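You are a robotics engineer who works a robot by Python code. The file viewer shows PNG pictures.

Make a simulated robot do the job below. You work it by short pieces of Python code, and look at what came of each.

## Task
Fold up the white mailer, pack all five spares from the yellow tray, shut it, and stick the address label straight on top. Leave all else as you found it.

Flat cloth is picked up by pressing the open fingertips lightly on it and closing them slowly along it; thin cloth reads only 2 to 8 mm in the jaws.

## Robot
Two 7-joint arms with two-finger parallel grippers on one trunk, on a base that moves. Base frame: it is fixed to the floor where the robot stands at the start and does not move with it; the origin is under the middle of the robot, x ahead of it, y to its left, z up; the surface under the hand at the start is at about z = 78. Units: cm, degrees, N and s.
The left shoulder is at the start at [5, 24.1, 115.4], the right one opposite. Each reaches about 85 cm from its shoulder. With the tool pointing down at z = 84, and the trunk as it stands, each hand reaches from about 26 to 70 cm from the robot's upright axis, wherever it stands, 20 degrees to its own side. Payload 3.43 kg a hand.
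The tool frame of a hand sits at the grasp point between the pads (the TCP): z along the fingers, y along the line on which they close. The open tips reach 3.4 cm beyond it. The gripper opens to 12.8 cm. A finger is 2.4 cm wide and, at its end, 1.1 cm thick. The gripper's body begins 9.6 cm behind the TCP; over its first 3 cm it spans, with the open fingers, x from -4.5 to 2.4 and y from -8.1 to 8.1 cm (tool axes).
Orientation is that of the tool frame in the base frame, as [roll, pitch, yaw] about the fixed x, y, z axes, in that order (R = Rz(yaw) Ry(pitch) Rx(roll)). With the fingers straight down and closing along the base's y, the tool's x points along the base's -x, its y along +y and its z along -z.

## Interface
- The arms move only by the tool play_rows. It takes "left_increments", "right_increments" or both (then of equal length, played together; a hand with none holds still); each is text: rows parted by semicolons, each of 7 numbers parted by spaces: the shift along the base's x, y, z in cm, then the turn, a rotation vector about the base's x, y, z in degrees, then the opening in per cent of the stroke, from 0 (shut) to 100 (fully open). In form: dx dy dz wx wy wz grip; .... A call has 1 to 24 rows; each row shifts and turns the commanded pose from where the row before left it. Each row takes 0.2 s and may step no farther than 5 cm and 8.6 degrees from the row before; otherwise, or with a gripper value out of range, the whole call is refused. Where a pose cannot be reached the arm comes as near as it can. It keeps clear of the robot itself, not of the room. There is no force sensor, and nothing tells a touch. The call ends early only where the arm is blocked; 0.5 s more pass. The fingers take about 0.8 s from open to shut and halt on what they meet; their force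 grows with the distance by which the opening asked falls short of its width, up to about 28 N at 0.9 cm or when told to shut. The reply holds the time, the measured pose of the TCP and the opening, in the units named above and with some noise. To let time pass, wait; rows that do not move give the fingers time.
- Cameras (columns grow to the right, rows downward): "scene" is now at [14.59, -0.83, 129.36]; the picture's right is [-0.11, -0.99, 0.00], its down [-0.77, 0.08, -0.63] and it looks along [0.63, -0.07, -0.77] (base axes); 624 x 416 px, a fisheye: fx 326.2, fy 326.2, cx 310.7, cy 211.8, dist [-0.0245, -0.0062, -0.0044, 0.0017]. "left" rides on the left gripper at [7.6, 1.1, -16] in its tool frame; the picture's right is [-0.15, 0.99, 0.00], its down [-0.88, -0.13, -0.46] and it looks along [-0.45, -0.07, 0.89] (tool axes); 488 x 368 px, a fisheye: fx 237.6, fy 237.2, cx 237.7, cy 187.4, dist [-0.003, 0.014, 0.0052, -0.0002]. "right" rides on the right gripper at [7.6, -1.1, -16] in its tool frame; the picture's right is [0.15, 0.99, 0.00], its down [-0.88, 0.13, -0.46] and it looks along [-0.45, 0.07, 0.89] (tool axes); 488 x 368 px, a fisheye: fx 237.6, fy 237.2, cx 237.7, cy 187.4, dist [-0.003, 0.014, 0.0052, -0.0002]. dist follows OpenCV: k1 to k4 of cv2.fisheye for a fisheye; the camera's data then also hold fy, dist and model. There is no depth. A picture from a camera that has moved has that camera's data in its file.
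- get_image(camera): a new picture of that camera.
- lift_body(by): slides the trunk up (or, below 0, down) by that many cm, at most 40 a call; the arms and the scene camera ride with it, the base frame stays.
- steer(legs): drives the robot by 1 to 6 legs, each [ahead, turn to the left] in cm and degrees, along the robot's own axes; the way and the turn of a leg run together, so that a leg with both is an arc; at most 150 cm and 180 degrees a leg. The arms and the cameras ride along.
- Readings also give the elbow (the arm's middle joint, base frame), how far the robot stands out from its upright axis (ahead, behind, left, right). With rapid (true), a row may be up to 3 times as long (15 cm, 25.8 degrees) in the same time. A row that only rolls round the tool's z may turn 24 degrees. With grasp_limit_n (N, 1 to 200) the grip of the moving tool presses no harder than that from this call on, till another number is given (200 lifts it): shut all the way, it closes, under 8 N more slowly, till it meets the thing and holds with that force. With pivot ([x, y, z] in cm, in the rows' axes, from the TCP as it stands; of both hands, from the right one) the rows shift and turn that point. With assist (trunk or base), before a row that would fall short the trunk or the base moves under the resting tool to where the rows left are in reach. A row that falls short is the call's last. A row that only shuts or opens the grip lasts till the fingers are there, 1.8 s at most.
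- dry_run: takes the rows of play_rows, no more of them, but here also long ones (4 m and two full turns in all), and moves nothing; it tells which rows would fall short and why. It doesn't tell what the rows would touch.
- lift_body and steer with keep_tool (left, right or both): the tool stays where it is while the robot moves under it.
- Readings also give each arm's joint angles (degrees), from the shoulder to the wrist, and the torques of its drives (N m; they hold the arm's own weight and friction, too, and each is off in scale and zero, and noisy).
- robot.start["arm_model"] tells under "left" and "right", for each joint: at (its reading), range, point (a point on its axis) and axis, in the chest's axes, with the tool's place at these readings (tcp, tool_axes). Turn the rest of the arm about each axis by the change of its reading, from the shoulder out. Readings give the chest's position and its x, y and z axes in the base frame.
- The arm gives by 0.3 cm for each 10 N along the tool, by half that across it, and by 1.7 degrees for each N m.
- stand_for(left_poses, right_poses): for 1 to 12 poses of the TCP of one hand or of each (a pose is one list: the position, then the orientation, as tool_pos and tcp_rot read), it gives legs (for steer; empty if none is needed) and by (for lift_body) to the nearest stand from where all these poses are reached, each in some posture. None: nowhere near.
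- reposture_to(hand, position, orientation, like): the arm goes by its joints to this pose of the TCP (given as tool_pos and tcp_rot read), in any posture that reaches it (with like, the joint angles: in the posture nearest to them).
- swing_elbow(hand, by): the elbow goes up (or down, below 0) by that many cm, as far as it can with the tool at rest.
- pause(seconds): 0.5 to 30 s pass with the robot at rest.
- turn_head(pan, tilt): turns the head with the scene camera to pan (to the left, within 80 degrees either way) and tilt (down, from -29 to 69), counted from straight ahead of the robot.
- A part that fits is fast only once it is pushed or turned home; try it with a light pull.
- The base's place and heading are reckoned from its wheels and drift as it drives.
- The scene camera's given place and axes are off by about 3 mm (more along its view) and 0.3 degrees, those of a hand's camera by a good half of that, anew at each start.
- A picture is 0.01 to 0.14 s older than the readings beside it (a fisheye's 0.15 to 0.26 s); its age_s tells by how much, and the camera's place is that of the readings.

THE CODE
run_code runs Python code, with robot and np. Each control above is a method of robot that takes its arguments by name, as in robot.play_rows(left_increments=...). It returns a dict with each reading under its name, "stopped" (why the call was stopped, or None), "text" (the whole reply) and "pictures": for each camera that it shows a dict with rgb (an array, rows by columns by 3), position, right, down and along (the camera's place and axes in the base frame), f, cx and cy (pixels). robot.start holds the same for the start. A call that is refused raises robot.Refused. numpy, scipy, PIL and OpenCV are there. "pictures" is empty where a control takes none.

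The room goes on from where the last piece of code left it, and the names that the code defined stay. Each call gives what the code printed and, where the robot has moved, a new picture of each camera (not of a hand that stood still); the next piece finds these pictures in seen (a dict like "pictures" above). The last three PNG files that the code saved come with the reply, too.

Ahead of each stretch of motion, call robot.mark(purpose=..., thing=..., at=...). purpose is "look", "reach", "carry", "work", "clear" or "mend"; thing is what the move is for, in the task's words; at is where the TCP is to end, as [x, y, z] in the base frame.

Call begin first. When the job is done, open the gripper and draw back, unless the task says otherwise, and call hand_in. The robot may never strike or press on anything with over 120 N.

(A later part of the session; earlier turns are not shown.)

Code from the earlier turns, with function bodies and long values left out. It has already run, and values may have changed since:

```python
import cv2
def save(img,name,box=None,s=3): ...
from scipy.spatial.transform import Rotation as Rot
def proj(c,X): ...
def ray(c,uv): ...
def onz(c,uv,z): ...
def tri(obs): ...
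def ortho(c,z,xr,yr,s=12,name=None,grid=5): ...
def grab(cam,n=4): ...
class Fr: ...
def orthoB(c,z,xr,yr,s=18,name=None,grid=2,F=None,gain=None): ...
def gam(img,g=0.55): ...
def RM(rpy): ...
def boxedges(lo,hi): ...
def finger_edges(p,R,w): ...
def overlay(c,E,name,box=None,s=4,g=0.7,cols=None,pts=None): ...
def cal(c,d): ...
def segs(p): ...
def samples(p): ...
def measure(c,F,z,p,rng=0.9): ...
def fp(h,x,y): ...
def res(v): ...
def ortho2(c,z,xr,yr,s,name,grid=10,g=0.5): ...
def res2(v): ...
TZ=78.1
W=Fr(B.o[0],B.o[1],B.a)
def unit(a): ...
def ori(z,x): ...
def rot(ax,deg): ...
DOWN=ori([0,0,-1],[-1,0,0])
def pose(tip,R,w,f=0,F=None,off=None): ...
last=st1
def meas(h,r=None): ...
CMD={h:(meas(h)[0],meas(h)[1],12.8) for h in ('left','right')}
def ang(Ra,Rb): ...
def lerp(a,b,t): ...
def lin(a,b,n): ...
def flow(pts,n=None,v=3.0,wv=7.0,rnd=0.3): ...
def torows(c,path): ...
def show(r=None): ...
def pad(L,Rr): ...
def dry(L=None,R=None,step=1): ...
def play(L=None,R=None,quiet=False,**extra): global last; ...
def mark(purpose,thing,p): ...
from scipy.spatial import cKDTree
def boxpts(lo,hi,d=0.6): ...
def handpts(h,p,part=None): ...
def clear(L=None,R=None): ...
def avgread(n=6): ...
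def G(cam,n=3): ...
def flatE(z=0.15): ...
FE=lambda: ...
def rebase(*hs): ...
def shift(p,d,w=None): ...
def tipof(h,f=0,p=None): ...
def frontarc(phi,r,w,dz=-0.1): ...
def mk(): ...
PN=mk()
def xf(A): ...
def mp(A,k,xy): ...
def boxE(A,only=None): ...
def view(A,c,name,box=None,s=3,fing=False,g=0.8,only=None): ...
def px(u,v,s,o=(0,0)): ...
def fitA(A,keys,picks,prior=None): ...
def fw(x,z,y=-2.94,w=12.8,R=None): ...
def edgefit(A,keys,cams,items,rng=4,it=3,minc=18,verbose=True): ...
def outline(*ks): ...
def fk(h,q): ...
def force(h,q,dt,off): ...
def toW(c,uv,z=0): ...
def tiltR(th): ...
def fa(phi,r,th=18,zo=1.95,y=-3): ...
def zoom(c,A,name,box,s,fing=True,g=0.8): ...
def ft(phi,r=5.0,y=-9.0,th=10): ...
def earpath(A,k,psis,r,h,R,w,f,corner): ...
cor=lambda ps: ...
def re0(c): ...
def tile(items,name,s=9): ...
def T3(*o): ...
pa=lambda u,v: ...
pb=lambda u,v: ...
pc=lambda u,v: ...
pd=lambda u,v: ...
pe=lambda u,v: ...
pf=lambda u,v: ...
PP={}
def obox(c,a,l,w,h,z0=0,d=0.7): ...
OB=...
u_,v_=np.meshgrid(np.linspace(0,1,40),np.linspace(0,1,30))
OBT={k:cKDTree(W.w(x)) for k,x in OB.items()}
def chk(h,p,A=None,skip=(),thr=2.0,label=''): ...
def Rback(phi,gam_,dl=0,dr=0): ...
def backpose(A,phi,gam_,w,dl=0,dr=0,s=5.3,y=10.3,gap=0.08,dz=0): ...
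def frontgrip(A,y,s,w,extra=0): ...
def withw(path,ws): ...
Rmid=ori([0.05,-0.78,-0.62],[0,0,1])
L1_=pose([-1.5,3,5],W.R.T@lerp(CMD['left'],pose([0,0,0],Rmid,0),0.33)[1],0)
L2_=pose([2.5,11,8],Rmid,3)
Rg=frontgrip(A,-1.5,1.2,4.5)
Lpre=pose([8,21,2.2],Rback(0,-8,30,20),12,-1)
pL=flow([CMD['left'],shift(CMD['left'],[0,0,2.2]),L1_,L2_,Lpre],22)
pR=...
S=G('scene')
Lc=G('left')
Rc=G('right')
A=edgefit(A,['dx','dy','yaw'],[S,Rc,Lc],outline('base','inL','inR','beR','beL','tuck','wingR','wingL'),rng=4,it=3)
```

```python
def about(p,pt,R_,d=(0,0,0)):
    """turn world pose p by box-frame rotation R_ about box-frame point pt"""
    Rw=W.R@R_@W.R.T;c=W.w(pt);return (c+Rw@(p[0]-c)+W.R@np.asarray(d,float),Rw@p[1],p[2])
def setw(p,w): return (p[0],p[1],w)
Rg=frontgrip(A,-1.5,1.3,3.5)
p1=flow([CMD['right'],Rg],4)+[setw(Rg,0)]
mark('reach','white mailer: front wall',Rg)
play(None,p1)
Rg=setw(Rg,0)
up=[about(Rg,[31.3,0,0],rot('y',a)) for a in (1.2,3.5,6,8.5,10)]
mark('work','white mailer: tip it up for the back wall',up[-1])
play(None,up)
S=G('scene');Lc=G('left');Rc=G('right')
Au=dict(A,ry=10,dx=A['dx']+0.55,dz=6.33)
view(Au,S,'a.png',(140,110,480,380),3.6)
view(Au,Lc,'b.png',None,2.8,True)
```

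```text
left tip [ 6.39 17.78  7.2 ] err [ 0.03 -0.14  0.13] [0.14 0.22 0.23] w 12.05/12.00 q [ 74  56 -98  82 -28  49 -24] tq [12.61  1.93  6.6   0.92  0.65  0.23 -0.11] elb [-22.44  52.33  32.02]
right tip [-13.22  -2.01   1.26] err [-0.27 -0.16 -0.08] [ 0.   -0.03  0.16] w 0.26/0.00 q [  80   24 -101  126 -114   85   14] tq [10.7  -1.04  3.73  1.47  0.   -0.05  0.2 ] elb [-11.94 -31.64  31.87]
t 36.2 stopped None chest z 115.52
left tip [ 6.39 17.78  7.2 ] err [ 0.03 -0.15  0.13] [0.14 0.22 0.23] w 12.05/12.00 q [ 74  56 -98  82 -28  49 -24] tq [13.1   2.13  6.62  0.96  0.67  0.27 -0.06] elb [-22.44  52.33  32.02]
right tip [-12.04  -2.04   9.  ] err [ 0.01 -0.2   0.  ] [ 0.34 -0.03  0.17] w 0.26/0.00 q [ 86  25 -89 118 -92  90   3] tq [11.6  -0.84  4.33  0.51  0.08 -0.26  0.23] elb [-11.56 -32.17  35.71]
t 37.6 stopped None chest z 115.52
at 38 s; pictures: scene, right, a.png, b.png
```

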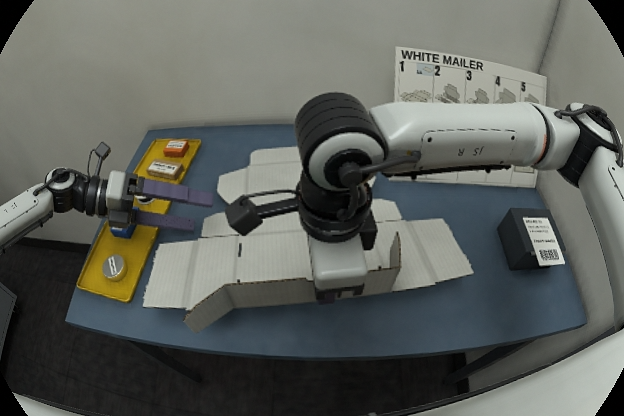

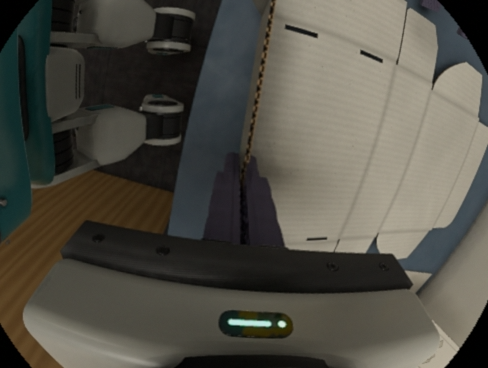

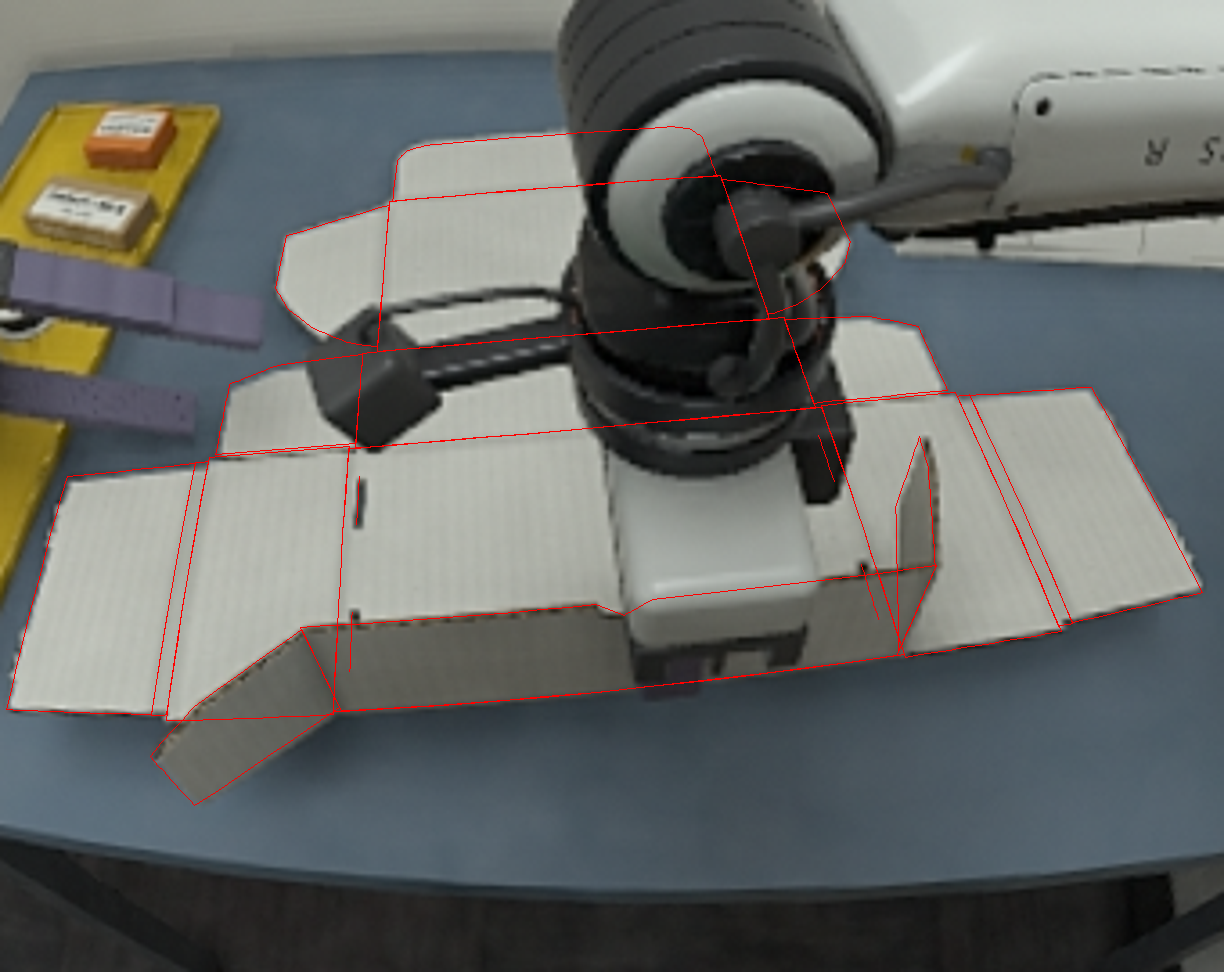

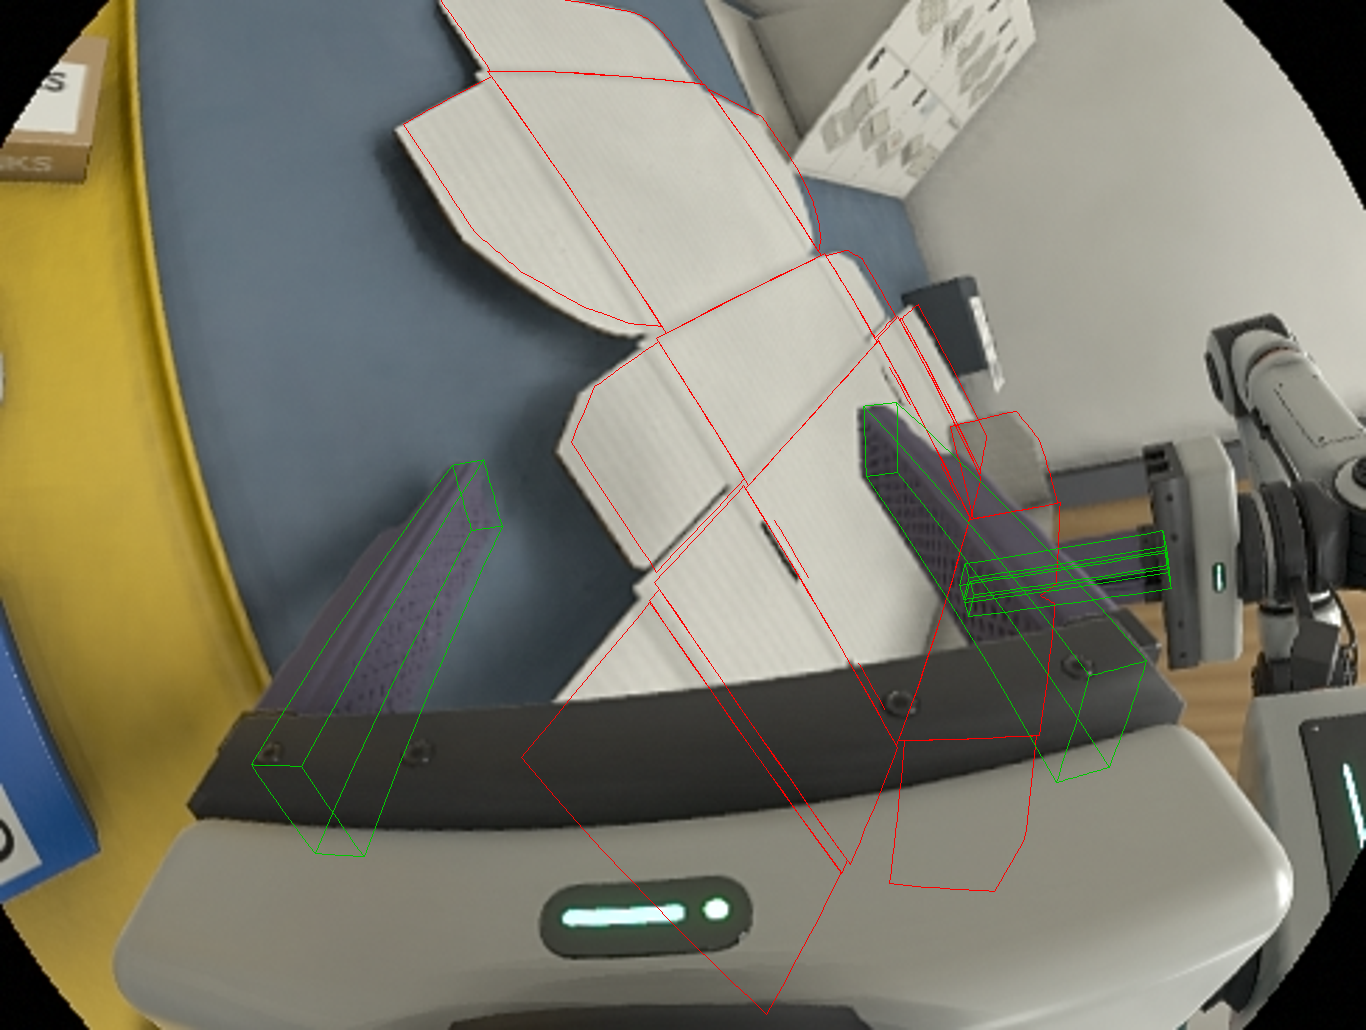

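```python
Lin=pose([7.8,9.9,1.8],Rback(0,0,14,20),12,-1)
pL=flow([CMD['left'],pose([7.9,17,1.9],Rback(0,-5,20,20),12,-1),Lin],6)
for p in pL: chk('left',p,Au,thr=1.5)
dn=[about(Rg,[31.3,0,0],rot('y',a)) for a in (8.5,6,3.2,1,0)]
dn=[(p[0],pose([0,0,0],tiltR(t),0)[1],0) for p,t in zip(dn,(-0.5,1,2.5,3.5,4))]
Rp=pose([-9.7,-1.2,-1.25],tiltR(-0.5),12.8)
op=[setw(dn[-1],12.8)]+[pose([-9.9,-1.3,1.2],tiltR(1),12.8),pose([-9.7,-1.2,0.2],tiltR(-0.5),12.8),pose([-9.7,-1.2,-0.7],tiltR(-0.5),12.8),Rp]
clear([Lin],dn+op)
mark('reach','white mailer: under the back wall',Lin)
play(pL,None)
mark('work','white mailer: hold the base down',Rp)
play(None,dn+op)
S=G('scene');Lc=G('left');Rc=G('right')
view(dict(A,back=20),S,'a.png',(140,110,480,380),3.6)
view(dict(A,back=20),Lc,'b.png',None,2.8,True)
view(dict(A,back=20),Rc,'c.png',None,2.8,True)
```

```text
f: table 0.8 | b: 
 f: table 0.6 | b: 
 f: table 0.5 beL 1.0 | b: 
 f: table 0.5 beL 0.5 | b: inL 0.5
 f: beL 0.1 table 0.4 | b: inL 0.5
 f: beL 0.1 table 0.4 back 1.4 | b: inL 0.5
hand-hand [12.4 11.9 11.6 11.5 11.5 10.7  7.6  7.2  7.2  7.2] body over table L 2.5 R 10.7
left tip [5.64 8.5  7.5 ] err [-0.12 -0.04  0.25] [0.34 0.15 0.13] w 12.05/12.00 q [ 62  42 -88  70 -17  57 -38] tq [14.24  2.39  6.26  2.17  0.83  0.51  0.02] elb [-18.97  46.71  26.21]
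right tip [-12.12  -1.96   8.93] err [-0.09 -0.14 -0.07] [ 0.55 -0.23 -0.03] w 0.26/0.00 q [ 86  26 -89 119 -92  90   3] tq [11.36 -0.81  4.63  0.34  0.07 -0.24  0.02] elb [-11.68 -32.07  35.55]
t 39.3 stopped None chest z 115.52
left tip [5.75 8.79 6.92] err [-0.03  0.25 -0.31] [ 0.59 -0.17  0.53] w 12.25/12.00 q [ 62  42 -88  69 -17  57 -39] tq [18.54 -0.99 10.49  4.23  2.52  2.22  0.03] elb [-19.34  46.7   26.01]
right tip [-9.78 -1.16  0.05] err [-0.22  0.02  1.3 ] [ 0.3  -2.3  -0.12] w 12.62/12.80 q [  79   23  -98  112 -106   82    1] tq [ 3.58 -0.45 -1.44 -5.11 -0.81 -1.69 -0.14] elb [-11.62 -31.34  31.84]
t 42.7 stopped None chest z 115.59
at 43 s; pictures: scene, right, left, a.png, b.png, c.png
```

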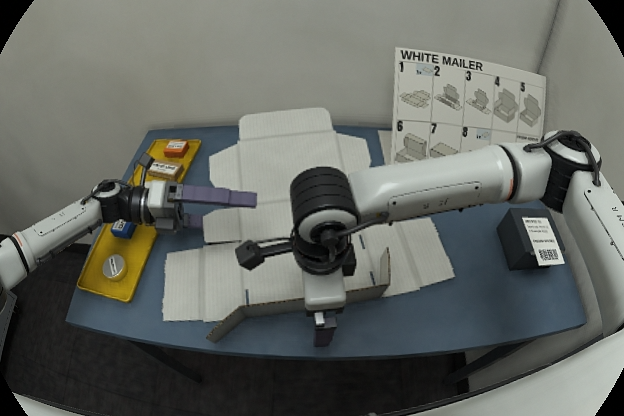

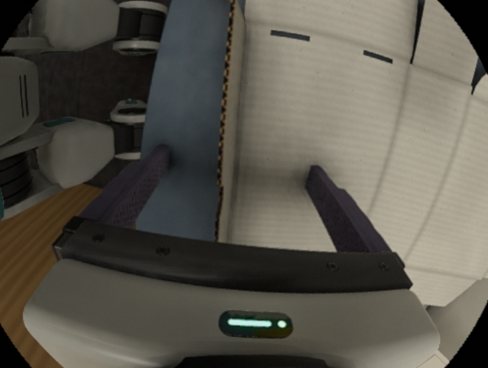

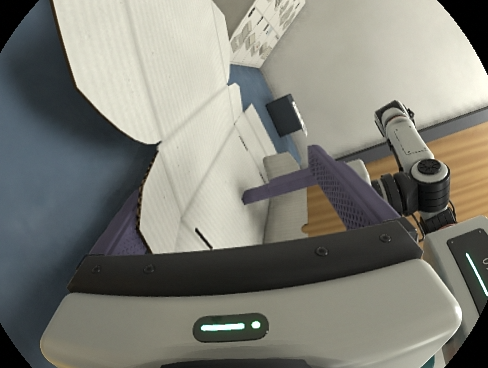

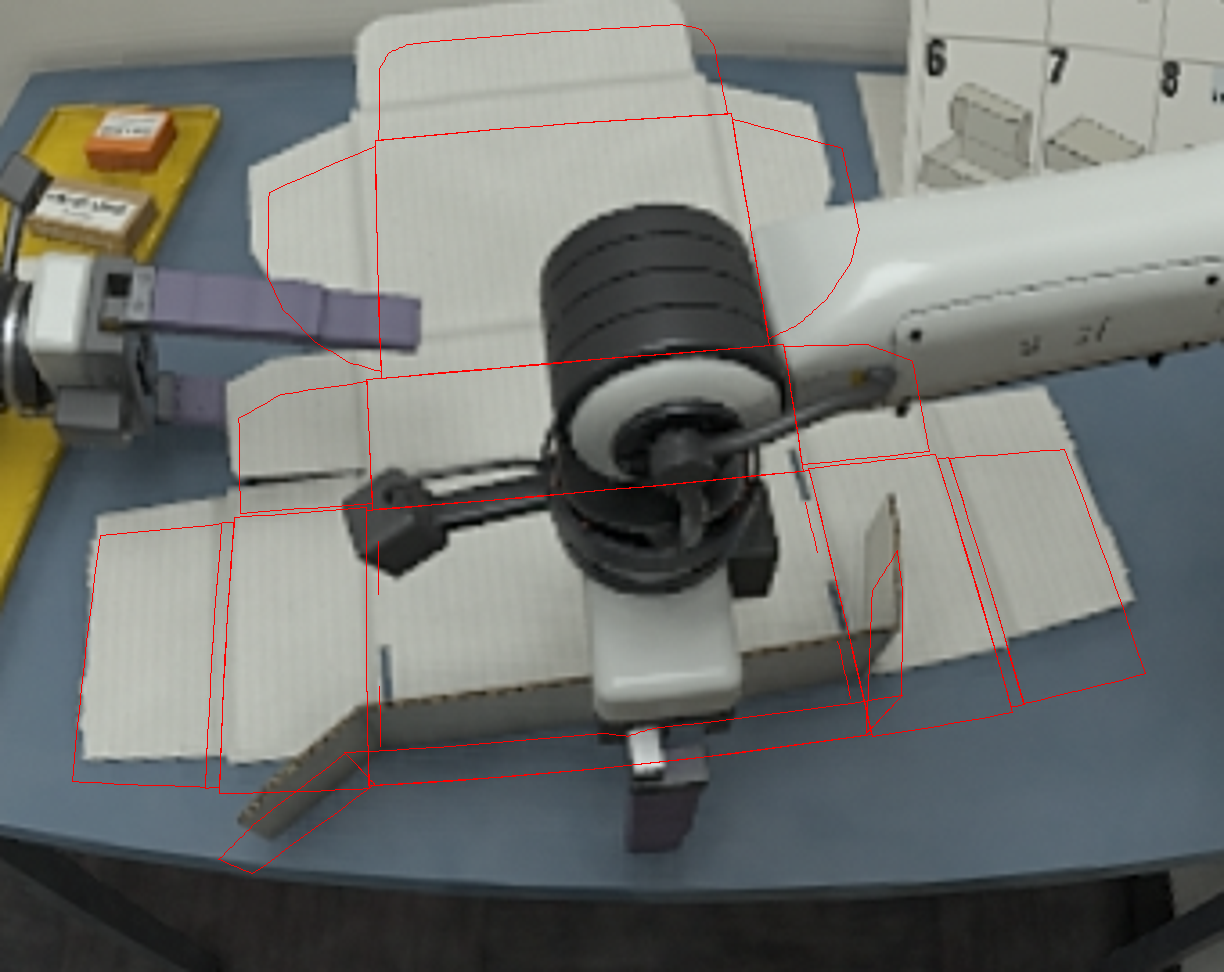

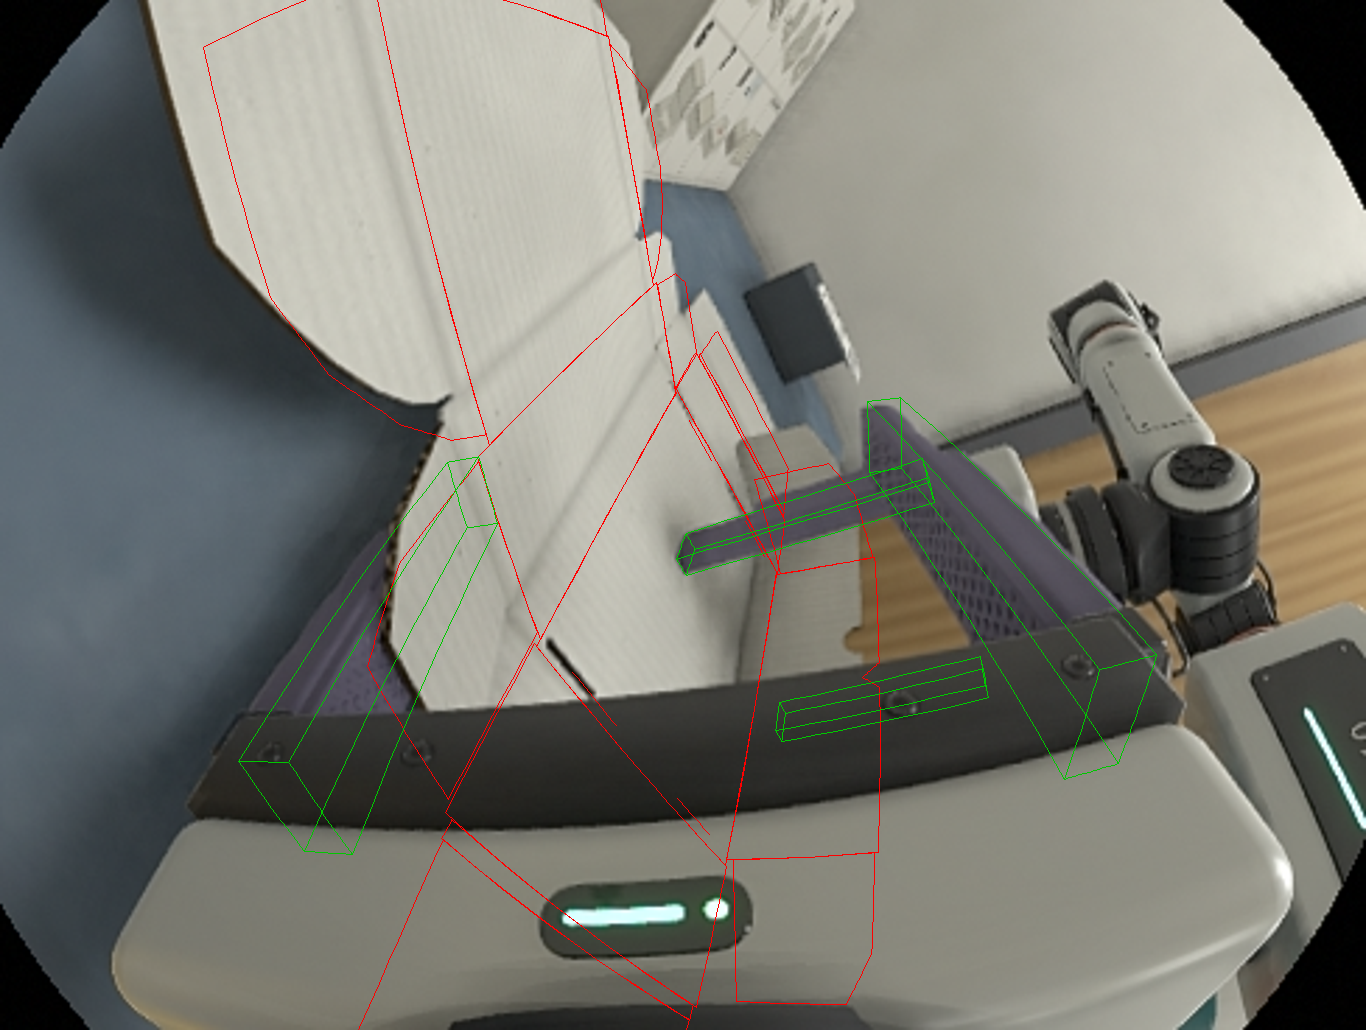

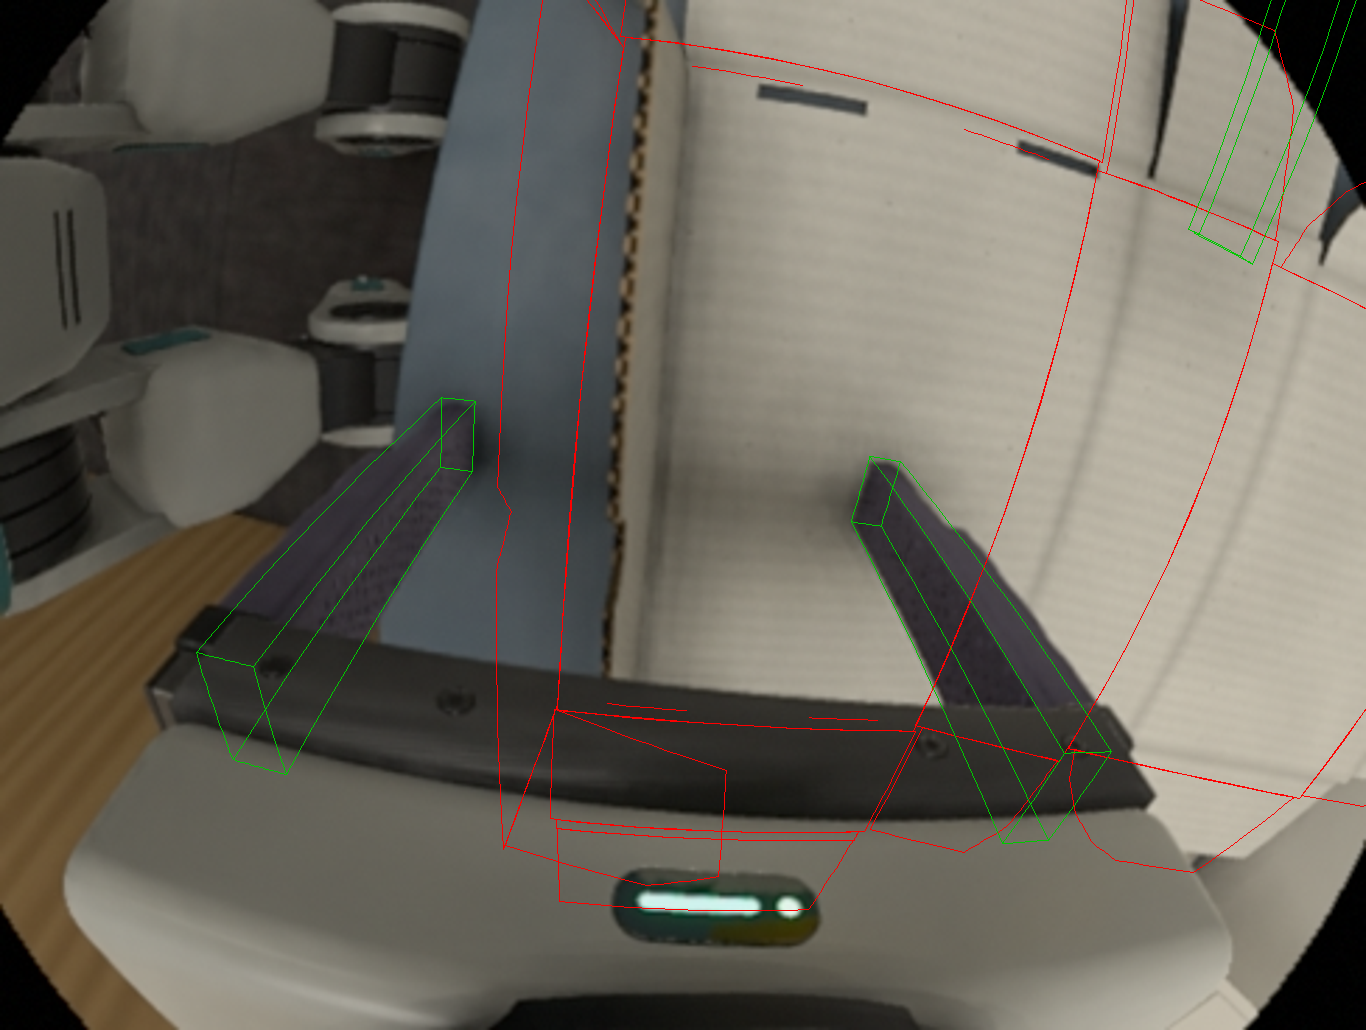

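```python
o=(140,110);s_=3.6
pk=[(Rc,'base',(-5.65,11.13),px(758,91,2.8)),(Rc,'base',(-2.55,11.13),px(866,108,2.8)),(Rc,'base',(2.55,11.13),px(1018,147,2.8)),(Rc,'base',(5.65,11.13),px(1100,173,2.8)),
(Lc,'base',(5.65,11.13),px(549,641,2.8)),(S,'inL',(-7.1,26.79),px(83,757,s_,o)),(S,'inL',(7.1,26.79),px(98,517,s_,o)),(S,'inR',(-7.1,-26.79),px(1134,601,s_,o)),(S,'inR',(7.1,-26.79),px(1045,389,s_,o)),
(S,'base',(5.65,-11.13),px(794,451,s_,o)),(S,'base',(2.55,-11.13),px(805,498,s_,o)),(S,'wingL',(26.9,17.02),px(249,167,s_,o)),(S,'wingR',(26.9,-17.02),px(812,104,s_,o)),(Lc,'lid',(15.0,10.7),px(450,397,2.8)),(Lc,'beL',(13.2,18.66),px(390,645,2.8)),
(S,'front',(-14.87,11.42),px(362,706,s_,o)),(S,'front',(-14.87,-11.42),px(897,629,s_,o))]
A2=fitA(dict(A,back=22,dx=-3,yaw=3),['dx','dy','dz','yaw','rx','ry','back','lid','beL','front'],pk)
view(A2,S,'a.png',(140,100,480,370),3.6)
view(A2,Lc,'b.png',None,2.8,True)
T=xf(A2);print('finger tip in wall coords',T['back'][0].T@(tipof('left',-1)-T['back'][1]))
print(force('left',last['left_joint angles'],np.array(last['left_joint torques'])-np.array([14.24,2.39,6.26,2.17,0.83,0.51,0.02]),[0,-6,3]))
```

```text
{'dx': -2.7, 'yaw': 3.47, 'dy': -0.42, 'dz': 0.31, 'front': 81.6, 'ry': -0.03, 'feL': -34.39, 'feR': 77, 'back': 20.88, 'rx': -0.35, 'lid': 2.44, 'beL': 14.55} res [0.3 0.3 0.6 0.7 0.8 1.4 0.7 0.3 1.2 0.8 0.4 0.9 0.4 0.6 3.2 1.6 1.4]
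finger tip in wall coords [11.32 10.02 -0.28]
(array([-3.13, -1.13, 10.01]), array([ 0.59, -1.43,  0.75, -1.05, -0.12,  0.13,  0.04]))
at 43 s; pictures: a.png, b.png
```

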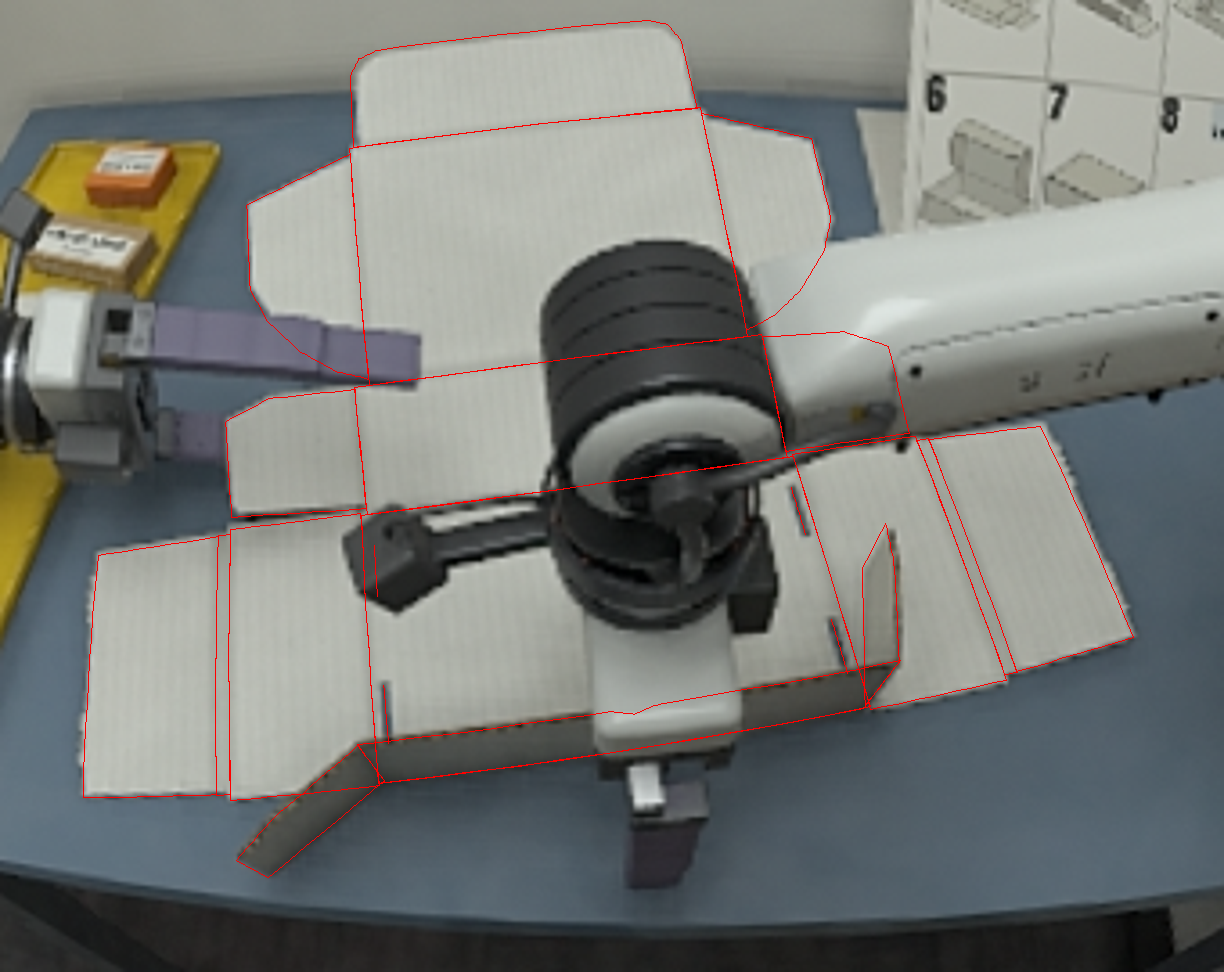

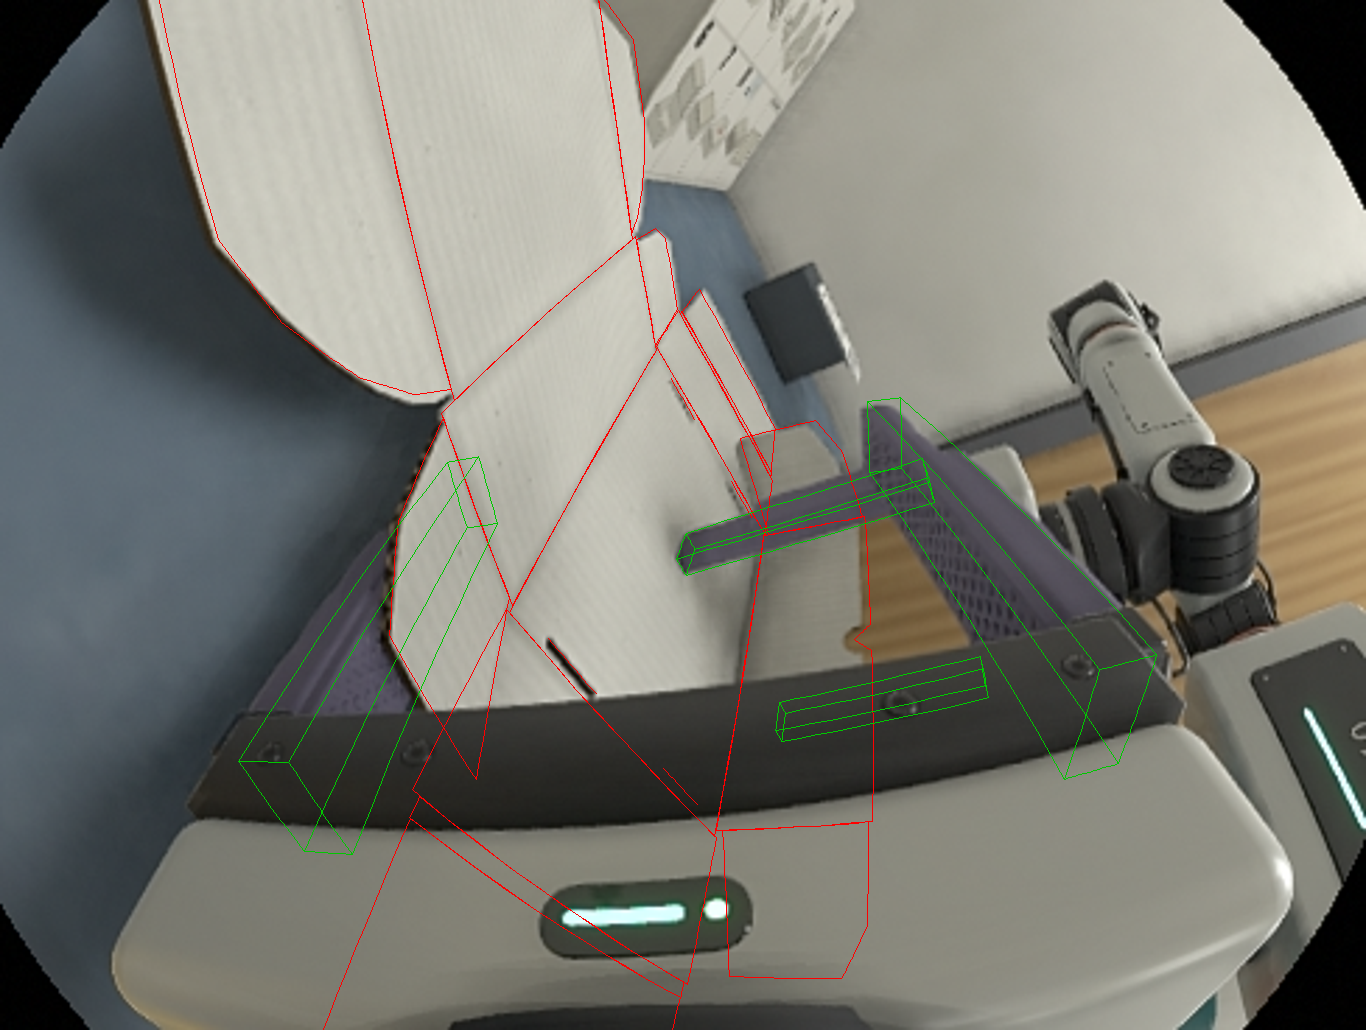

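```python
A=dict(A2,dz=0.1,rx=0,ry=0,lid=0,beL=0)
keys=[(28,-3,12,12,4.1),(35,2,11.5,10,4.6),(42,7,10.5,8,5.0),(49,12,9.3,6,5.3),(56,17,8,4,5.3),(63,22,6.6,2,5.3),(70,27,5.2,1,5.3),(76,32,3.8,0,5.3),(82,37,2.5,0,5.3),(87,41,1.4,0,5.3),(90,43,0.6,0,5.3)]
pL=[backpose(A,ph,g,w,dl,0,s=s,y=10.4,gap=0) for ph,g,w,dl,s in keys]
print([round(ang(a[1],b[1]),1) for a,b in zip([CMD['left']]+pL[:-1],pL)])
for p,k in zip(pL,keys): chk('left',p,dict(A,back=k[0]),skip=('back','beL','lid'),label=str(k[0]))
chk('right',CMD['right'],dict(A,back=92),thr=5)
clear(pL,None);r=dry(pL+[backpose(A,a,43,0,y=10.4) for a in (100,115,130,143)])
```

```text
[np.float64(13.9), np.float64(8.8), np.float64(8.7), np.float64(8.6), np.float64(8.4), np.float64(8.3), np.float64(8.3), np.float64(7.5), np.float64(7.8), np.float64(6.4), np.float64(3.6)]
28 f: table 0.6 | b: inL 1.1 table 1.3
35 f: table 1.2 wingL 1.8 | b: inL 1.3 table 1.4
42 f: wingL 1.4 table 1.9 | b: table 1.7 tray 1.8
49 f: wingL 1.0 | b: 
56 f: wingL 0.9 | b: 
63 f: wingL 0.8 | b: 
70 f: wingL 0.6 | b: 
76 f: wingL 0.3 | b: 
82 f: wingL 0.0 | b: wingL 1.8
87 f: wingL 0.1 | b: wingL 1.1
90 f: wingL 0.0 | b: wingL 0.8
 f: table -1.3 base 0.1 front 4.6 | b: front 4.4
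hand-hand [ 7.1  7.3  7.8  8.3  8.6  9.   9.3  9.7 10.  10.2 10.4] body over table L 1.3 R 10.7
every row is in reach
at 43 s; pictures: scene
```

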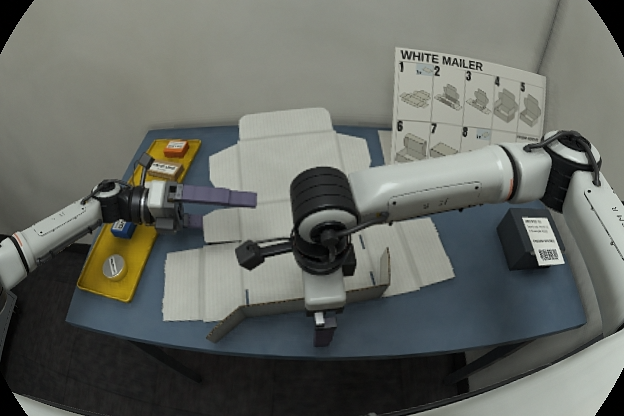

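```python
keys=[(28,4,12,12,4.1),(35,10,11.8,10,4.6),(42,15,11,8,5.0),(49,20,10,6,5.3),(56,24,8.5,4,5.3),(63,28,7,2,5.3),(70,32,5.4,1,5.3),(76,36,4,0,5.3),(82,39,2.6,0,5.3),(87,42,1.5,0,5.3),(90,43,0.8,0,5.3)]
pL=flow([CMD['left']]+[backpose(A,ph,g,w,dl,0,s=s,y=10.4,gap=0) for ph,g,w,dl,s in keys],14,wv=7.5)
clear(pL,None)
mark('work','white mailer: back wall',pL[-1])
play(pL,None)
S=G('scene');Lc=G('left');Rc=G('right')
A2=edgefit(dict(A,back=87),['dx','dy','yaw','back','lid'],[S,Rc],outline('base','inL','inR','beR','tuck','wingR','wingL'),rng=6,it=4)
view(A2,S,'a.png',(140,60,480,350),3.6)
view(A2,Lc,'b.png',None,2.8,True)
view(A2,Rc,'c.png',None,2.8,True)
```

```text
hand-hand [ 7.2  7.2  7.2  7.5  7.8  7.9  8.2  8.5  8.9  9.2  9.6 10.  10.2 10.3] body over table L 2.1 R 10.7
left tip [ 3.87 10.19  5.86] err [-0.04 -0.19  0.39] [-0.36 -0.77  0.22] w 0.84/0.80 q [ 76  48 -95  92 -58  44 -64] tq [12.13  1.38  6.8   2.17  0.68  0.31 -0.14] elb [-19.15  49.2   31.53]
right tip [-9.6  -1.24  0.07] err [ 0.01 -0.06  1.32] [ 0.41 -1.5   0.68] w 12.60/12.80 q [  79   23  -98  112 -105   82    0] tq [ 2.85  0.33 -1.65 -2.95  0.06 -0.74  0.26] elb [-11.87 -30.84  31.31]
t 45.9 stopped None chest z 115.21
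{'dx': -2.46, 'yaw': 4.4, 'dy': -0.25, 'dz': 0.1, 'front': 81.6, 'ry': 0, 'feL': -34.39, 'feR': 77, 'back': 91.91, 'rx': 0, 'lid': -1.18, 'beL': 0} 47 med res 0.24
at 46 s; pictures: scene, left, a.png, b.png, c.png
```

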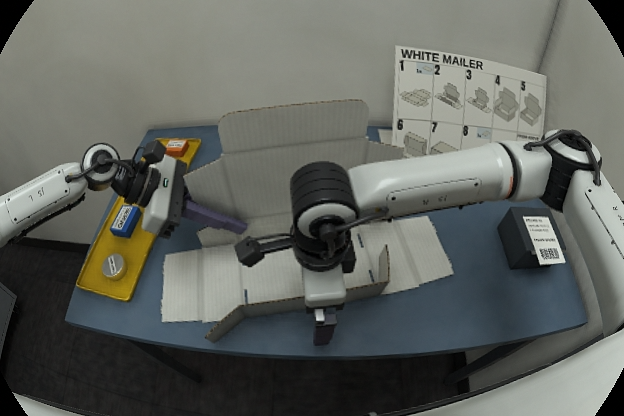

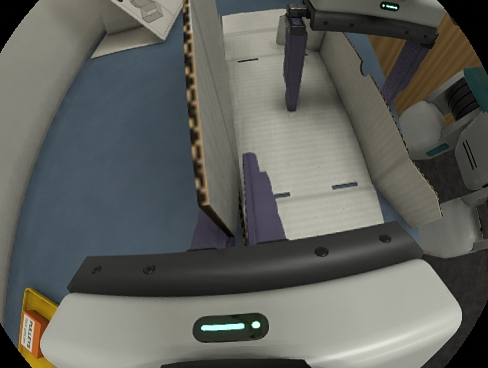

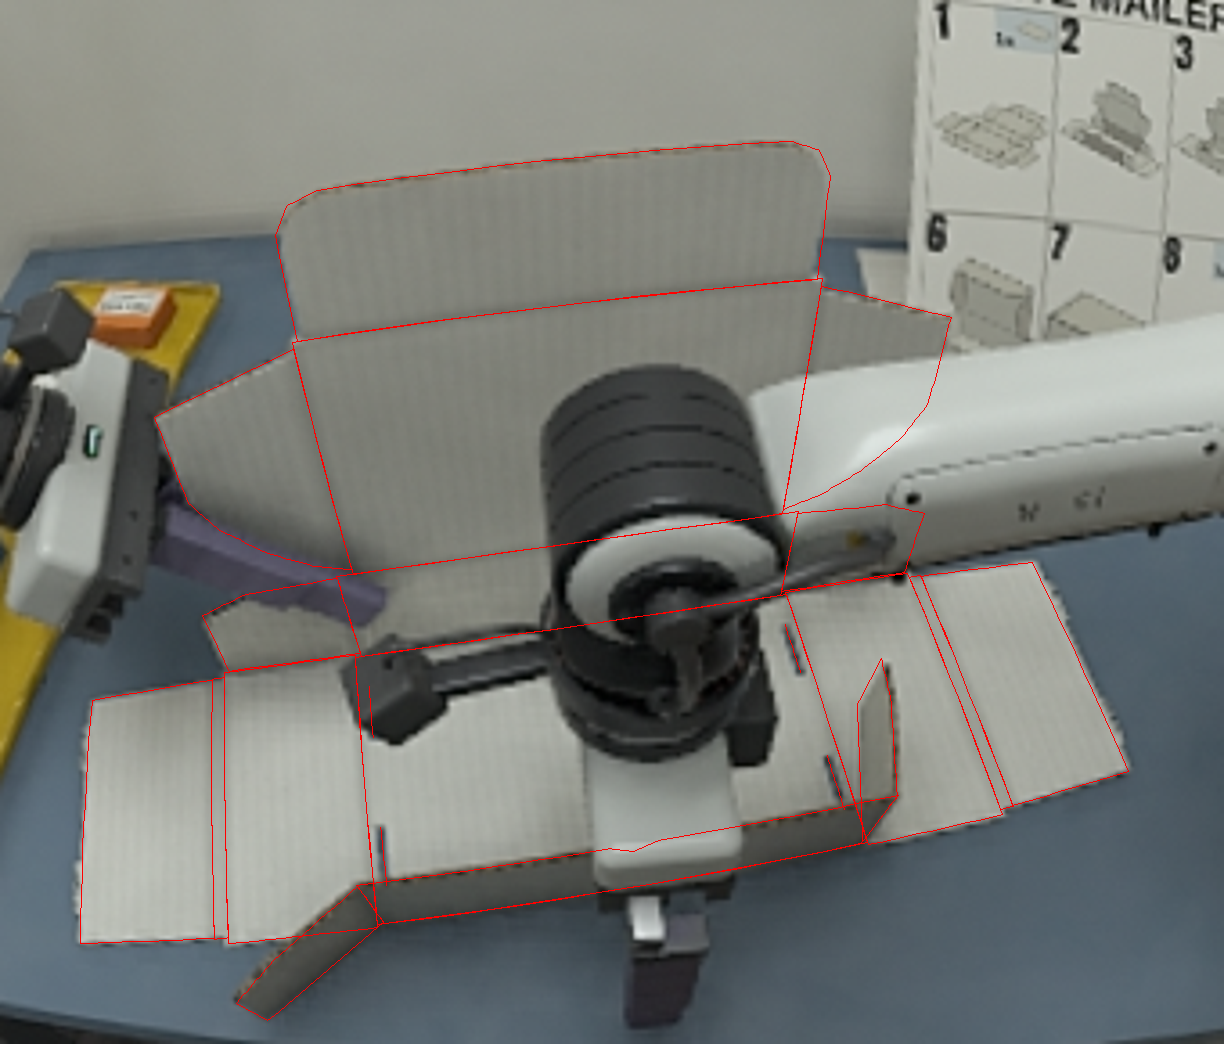

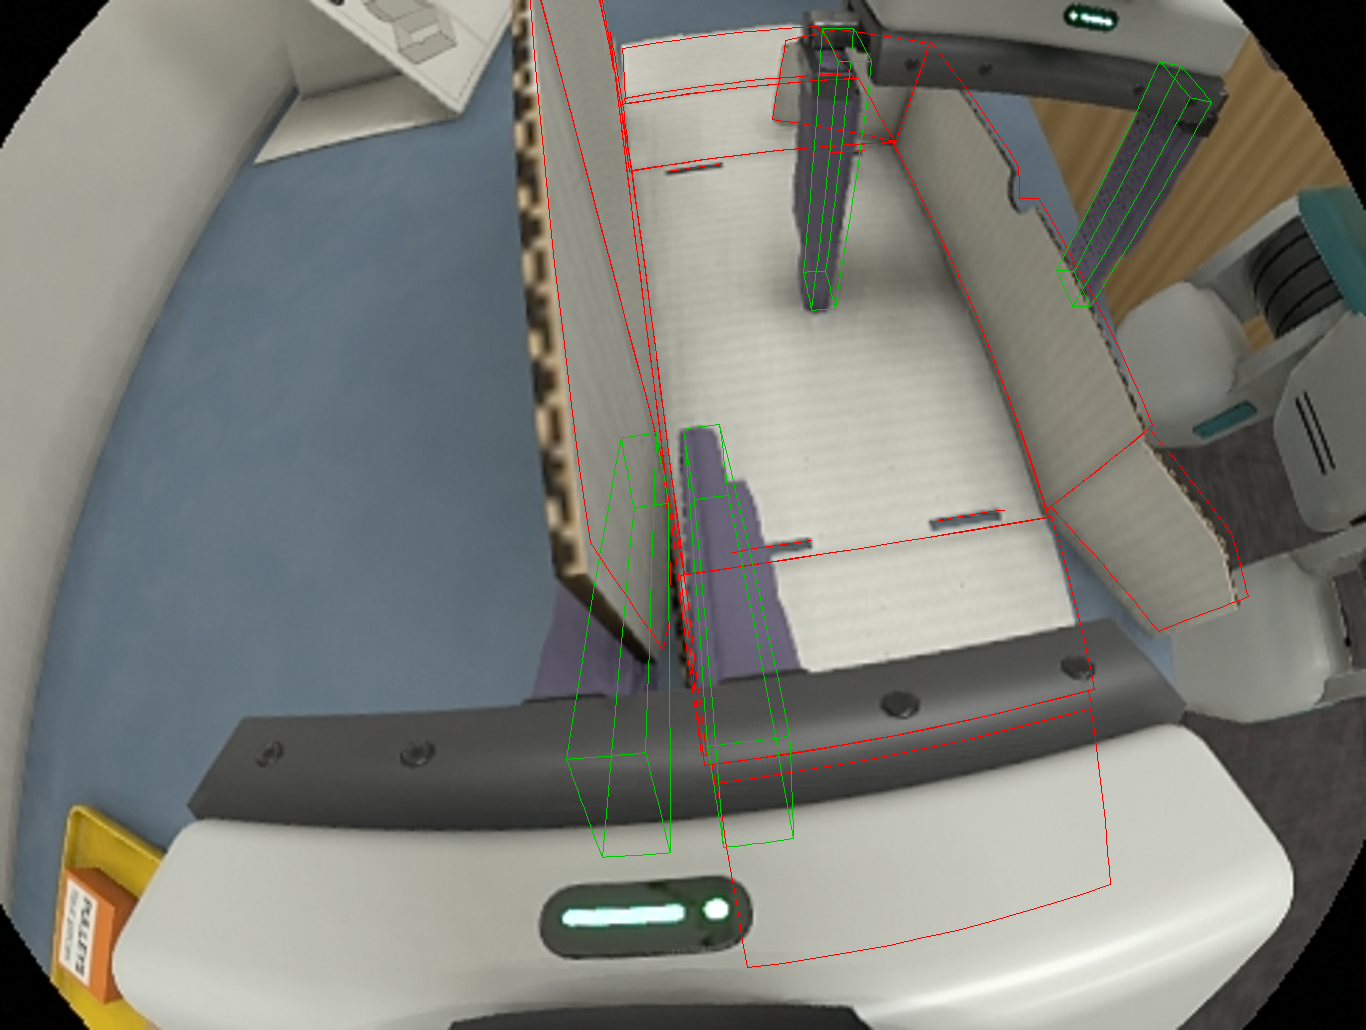

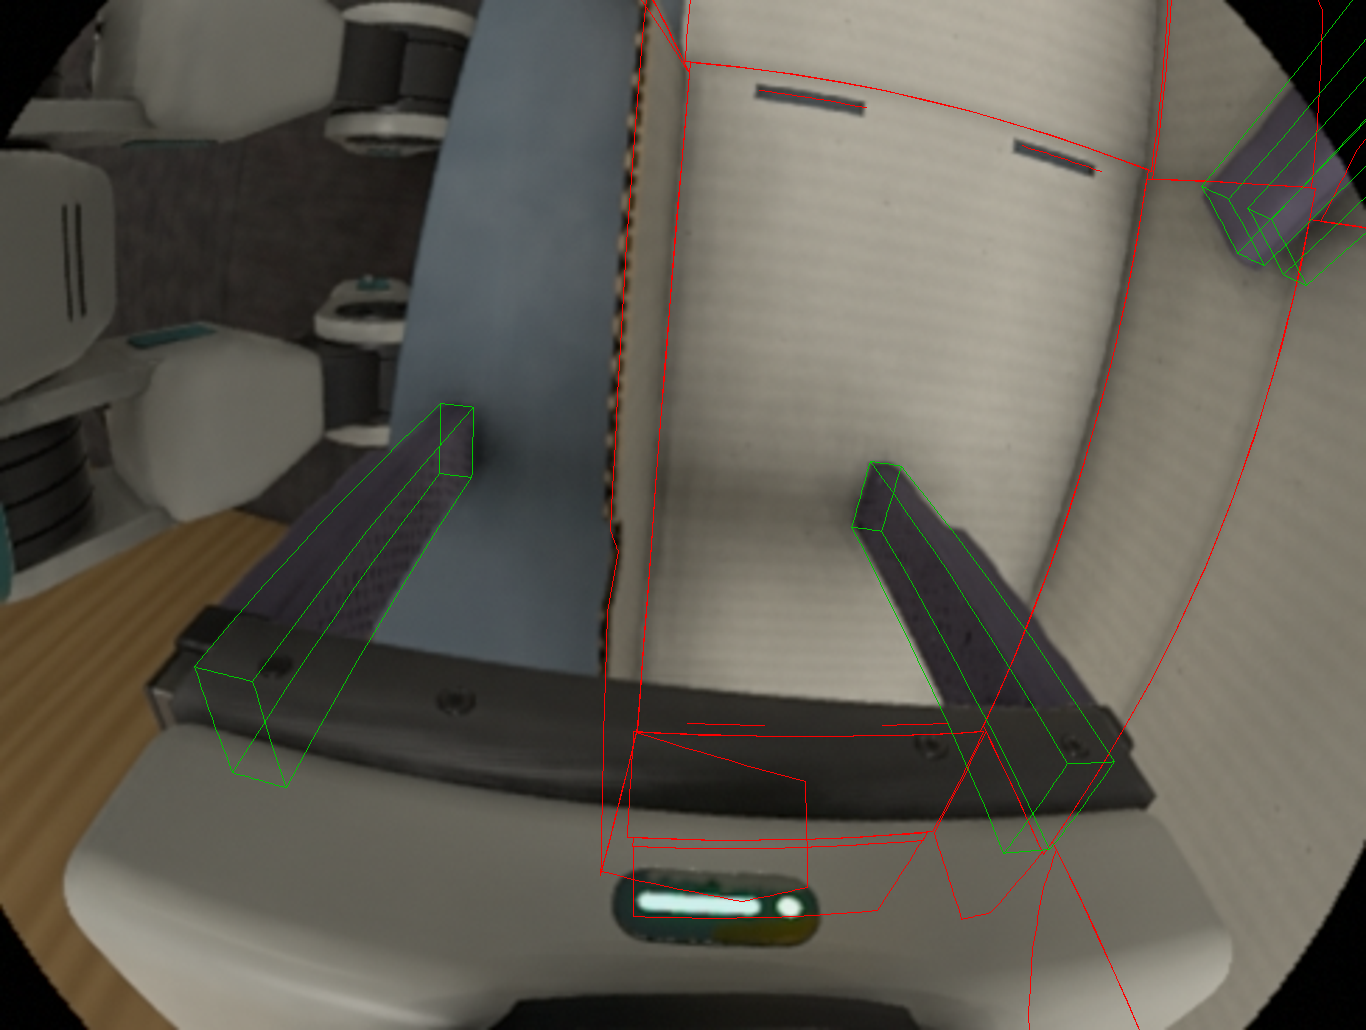

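```python
A=dict(A2,back=90,lid=0,dz=0)
print(r.keys())
def ik(h,p,q0,chest=None):
    chest=chest or last;Rc_=np.array(chest['chest axes']).T;pc_=np.array(chest['chest position'])
    pt=Rc_.T@(p[0]-pc_);Rt=Rc_.T@p[1];q=np.array(q0,float)
    for i in range(60):
        x,R_,pts,axs=fk(h,q);e=np.r_[(pt-x)/30,Rot.from_matrix(Rt@R_.T).as_rotvec()]
        if np.linalg.norm(e)<1e-3: break
        J=np.vstack([np.cross(axs,x-pts).T/30,axs.T]);q+=np.degrees(J.T@np.linalg.solve(J@J.T+1e-3*np.eye(6),e*min(1,0.3/np.linalg.norm(e))))
    return q,W.l(Rc_@pts[3]+pc_),np.linalg.norm(e)
def pred(h,path,every=4):
    q=last[h+'_joint angles']
    for i,p in enumerate(path):
        q,el,e=ik(h,p,q)
        if i%every==0 or i==len(path)-1: print(h,i,np.round(q).astype(int),'elbow',np.round(el,1),'%.2f'%e)
def Rside(s,tilt,az=0): return rot('z',s*az)@rot('x',-s*tilt)@DOWN    # s=+1 left hand, -1 right hand
m=meas('left');T=xf(A);print(T['back'][0].T@(tipof('left')-T['back'][1]))
Lg=backpose(A,90.5,43,0,s=5.45,y=10.3,gap=0)
Rw_=pose([2,-23.5,6.5],Rside(-1,42,5),0)
up0=pose([-9.7,-1.6,5],tiltR(0),12.0)
pR=flow([CMD['right'],up0,pose([-9,-7,10.5],W.R.T@lerp(up0,Rw_,0.2)[1],8),pose([-5,-18,10.5],W.R.T@lerp(up0,Rw_,0.65)[1],0),Rw_],18)
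for i in range(0,18,1): chk('right',pR[i],A,label='R%d'%i,thr=2.5)
pred('right',pR);clear([Lg],pR)
for a in (100,120,135,144): chk('right',Rw_,dict(A,back=a),thr=4,label=str(a));chk('left',backpose(A,a,43,0,s=5.45,y=10.3,gap=0),dict(A,back=a),skip=('back','beL','lid','wingL'))
```

```text
dict_keys(['stopped', 'text', 'every row is in reach', 'pictures'])
[13.42  9.93  0.5 ]
R0 f: base 0.2 table 0.2 | b: 
R1 f:  | b: 
R2 f:  | b: 
R3 f:  | b: 
R4 f:  | b: 
R5 f:  | b: 
R6 f: front 2.5 | b: 
R7 f: front 2.3 | b: 
R8 f:  | b: 
R9 f:  | b: 
R10 f:  | b: 
R11 f:  | b: 
R12 f:  | b: 
R13 f:  | b: 
R14 f:  | b: 
R15 f:  | b: 
R16 f:  | b: 
R17 f:  | b: 
right 0 [  79   23  -98  111 -103   83   -1] elbow [-11.9 -31.   31.5] 0.00
right 4 [ 88  38 -90 124 -97  84 -15] elbow [-14.9 -38.   36.1] 0.00
right 8 [ 85  62 -87 130 -95  71 -56] elbow [-24.5 -47.2  35.8] 0.00
right 12 [  79   77  -86  119  -79   59 -111] elbow [-31.7 -50.4  35.6] 0.00
right 16 [  71   70  -84   90  -56   64 -165] elbow [-28.7 -49.2  33.4] 0.00
right 17 [  71   68  -84   86  -54   66 -171] elbow [-28.  -48.8  33. ] 0.00
hand-hand [10.9 11.2 12.  13.5 15.3 17.2 18.7 20.3 21.9 23.7 25.5 27.1 28.3 29.1 29.9 30.9 31.9 32.4] body over table L 11.0 R 11.5
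100 f:  | b: 
 f:  | b: 
120 f:  | b: 
 f:  | b: 
135 f:  | b: 
 f:  | b: 
144 f:  | b: 
 f: base 1.8 table 1.8 outL 1.9 | b: inL 0.9 table 0.9
at 46 s; pictures: none, as the robot has not moved
```

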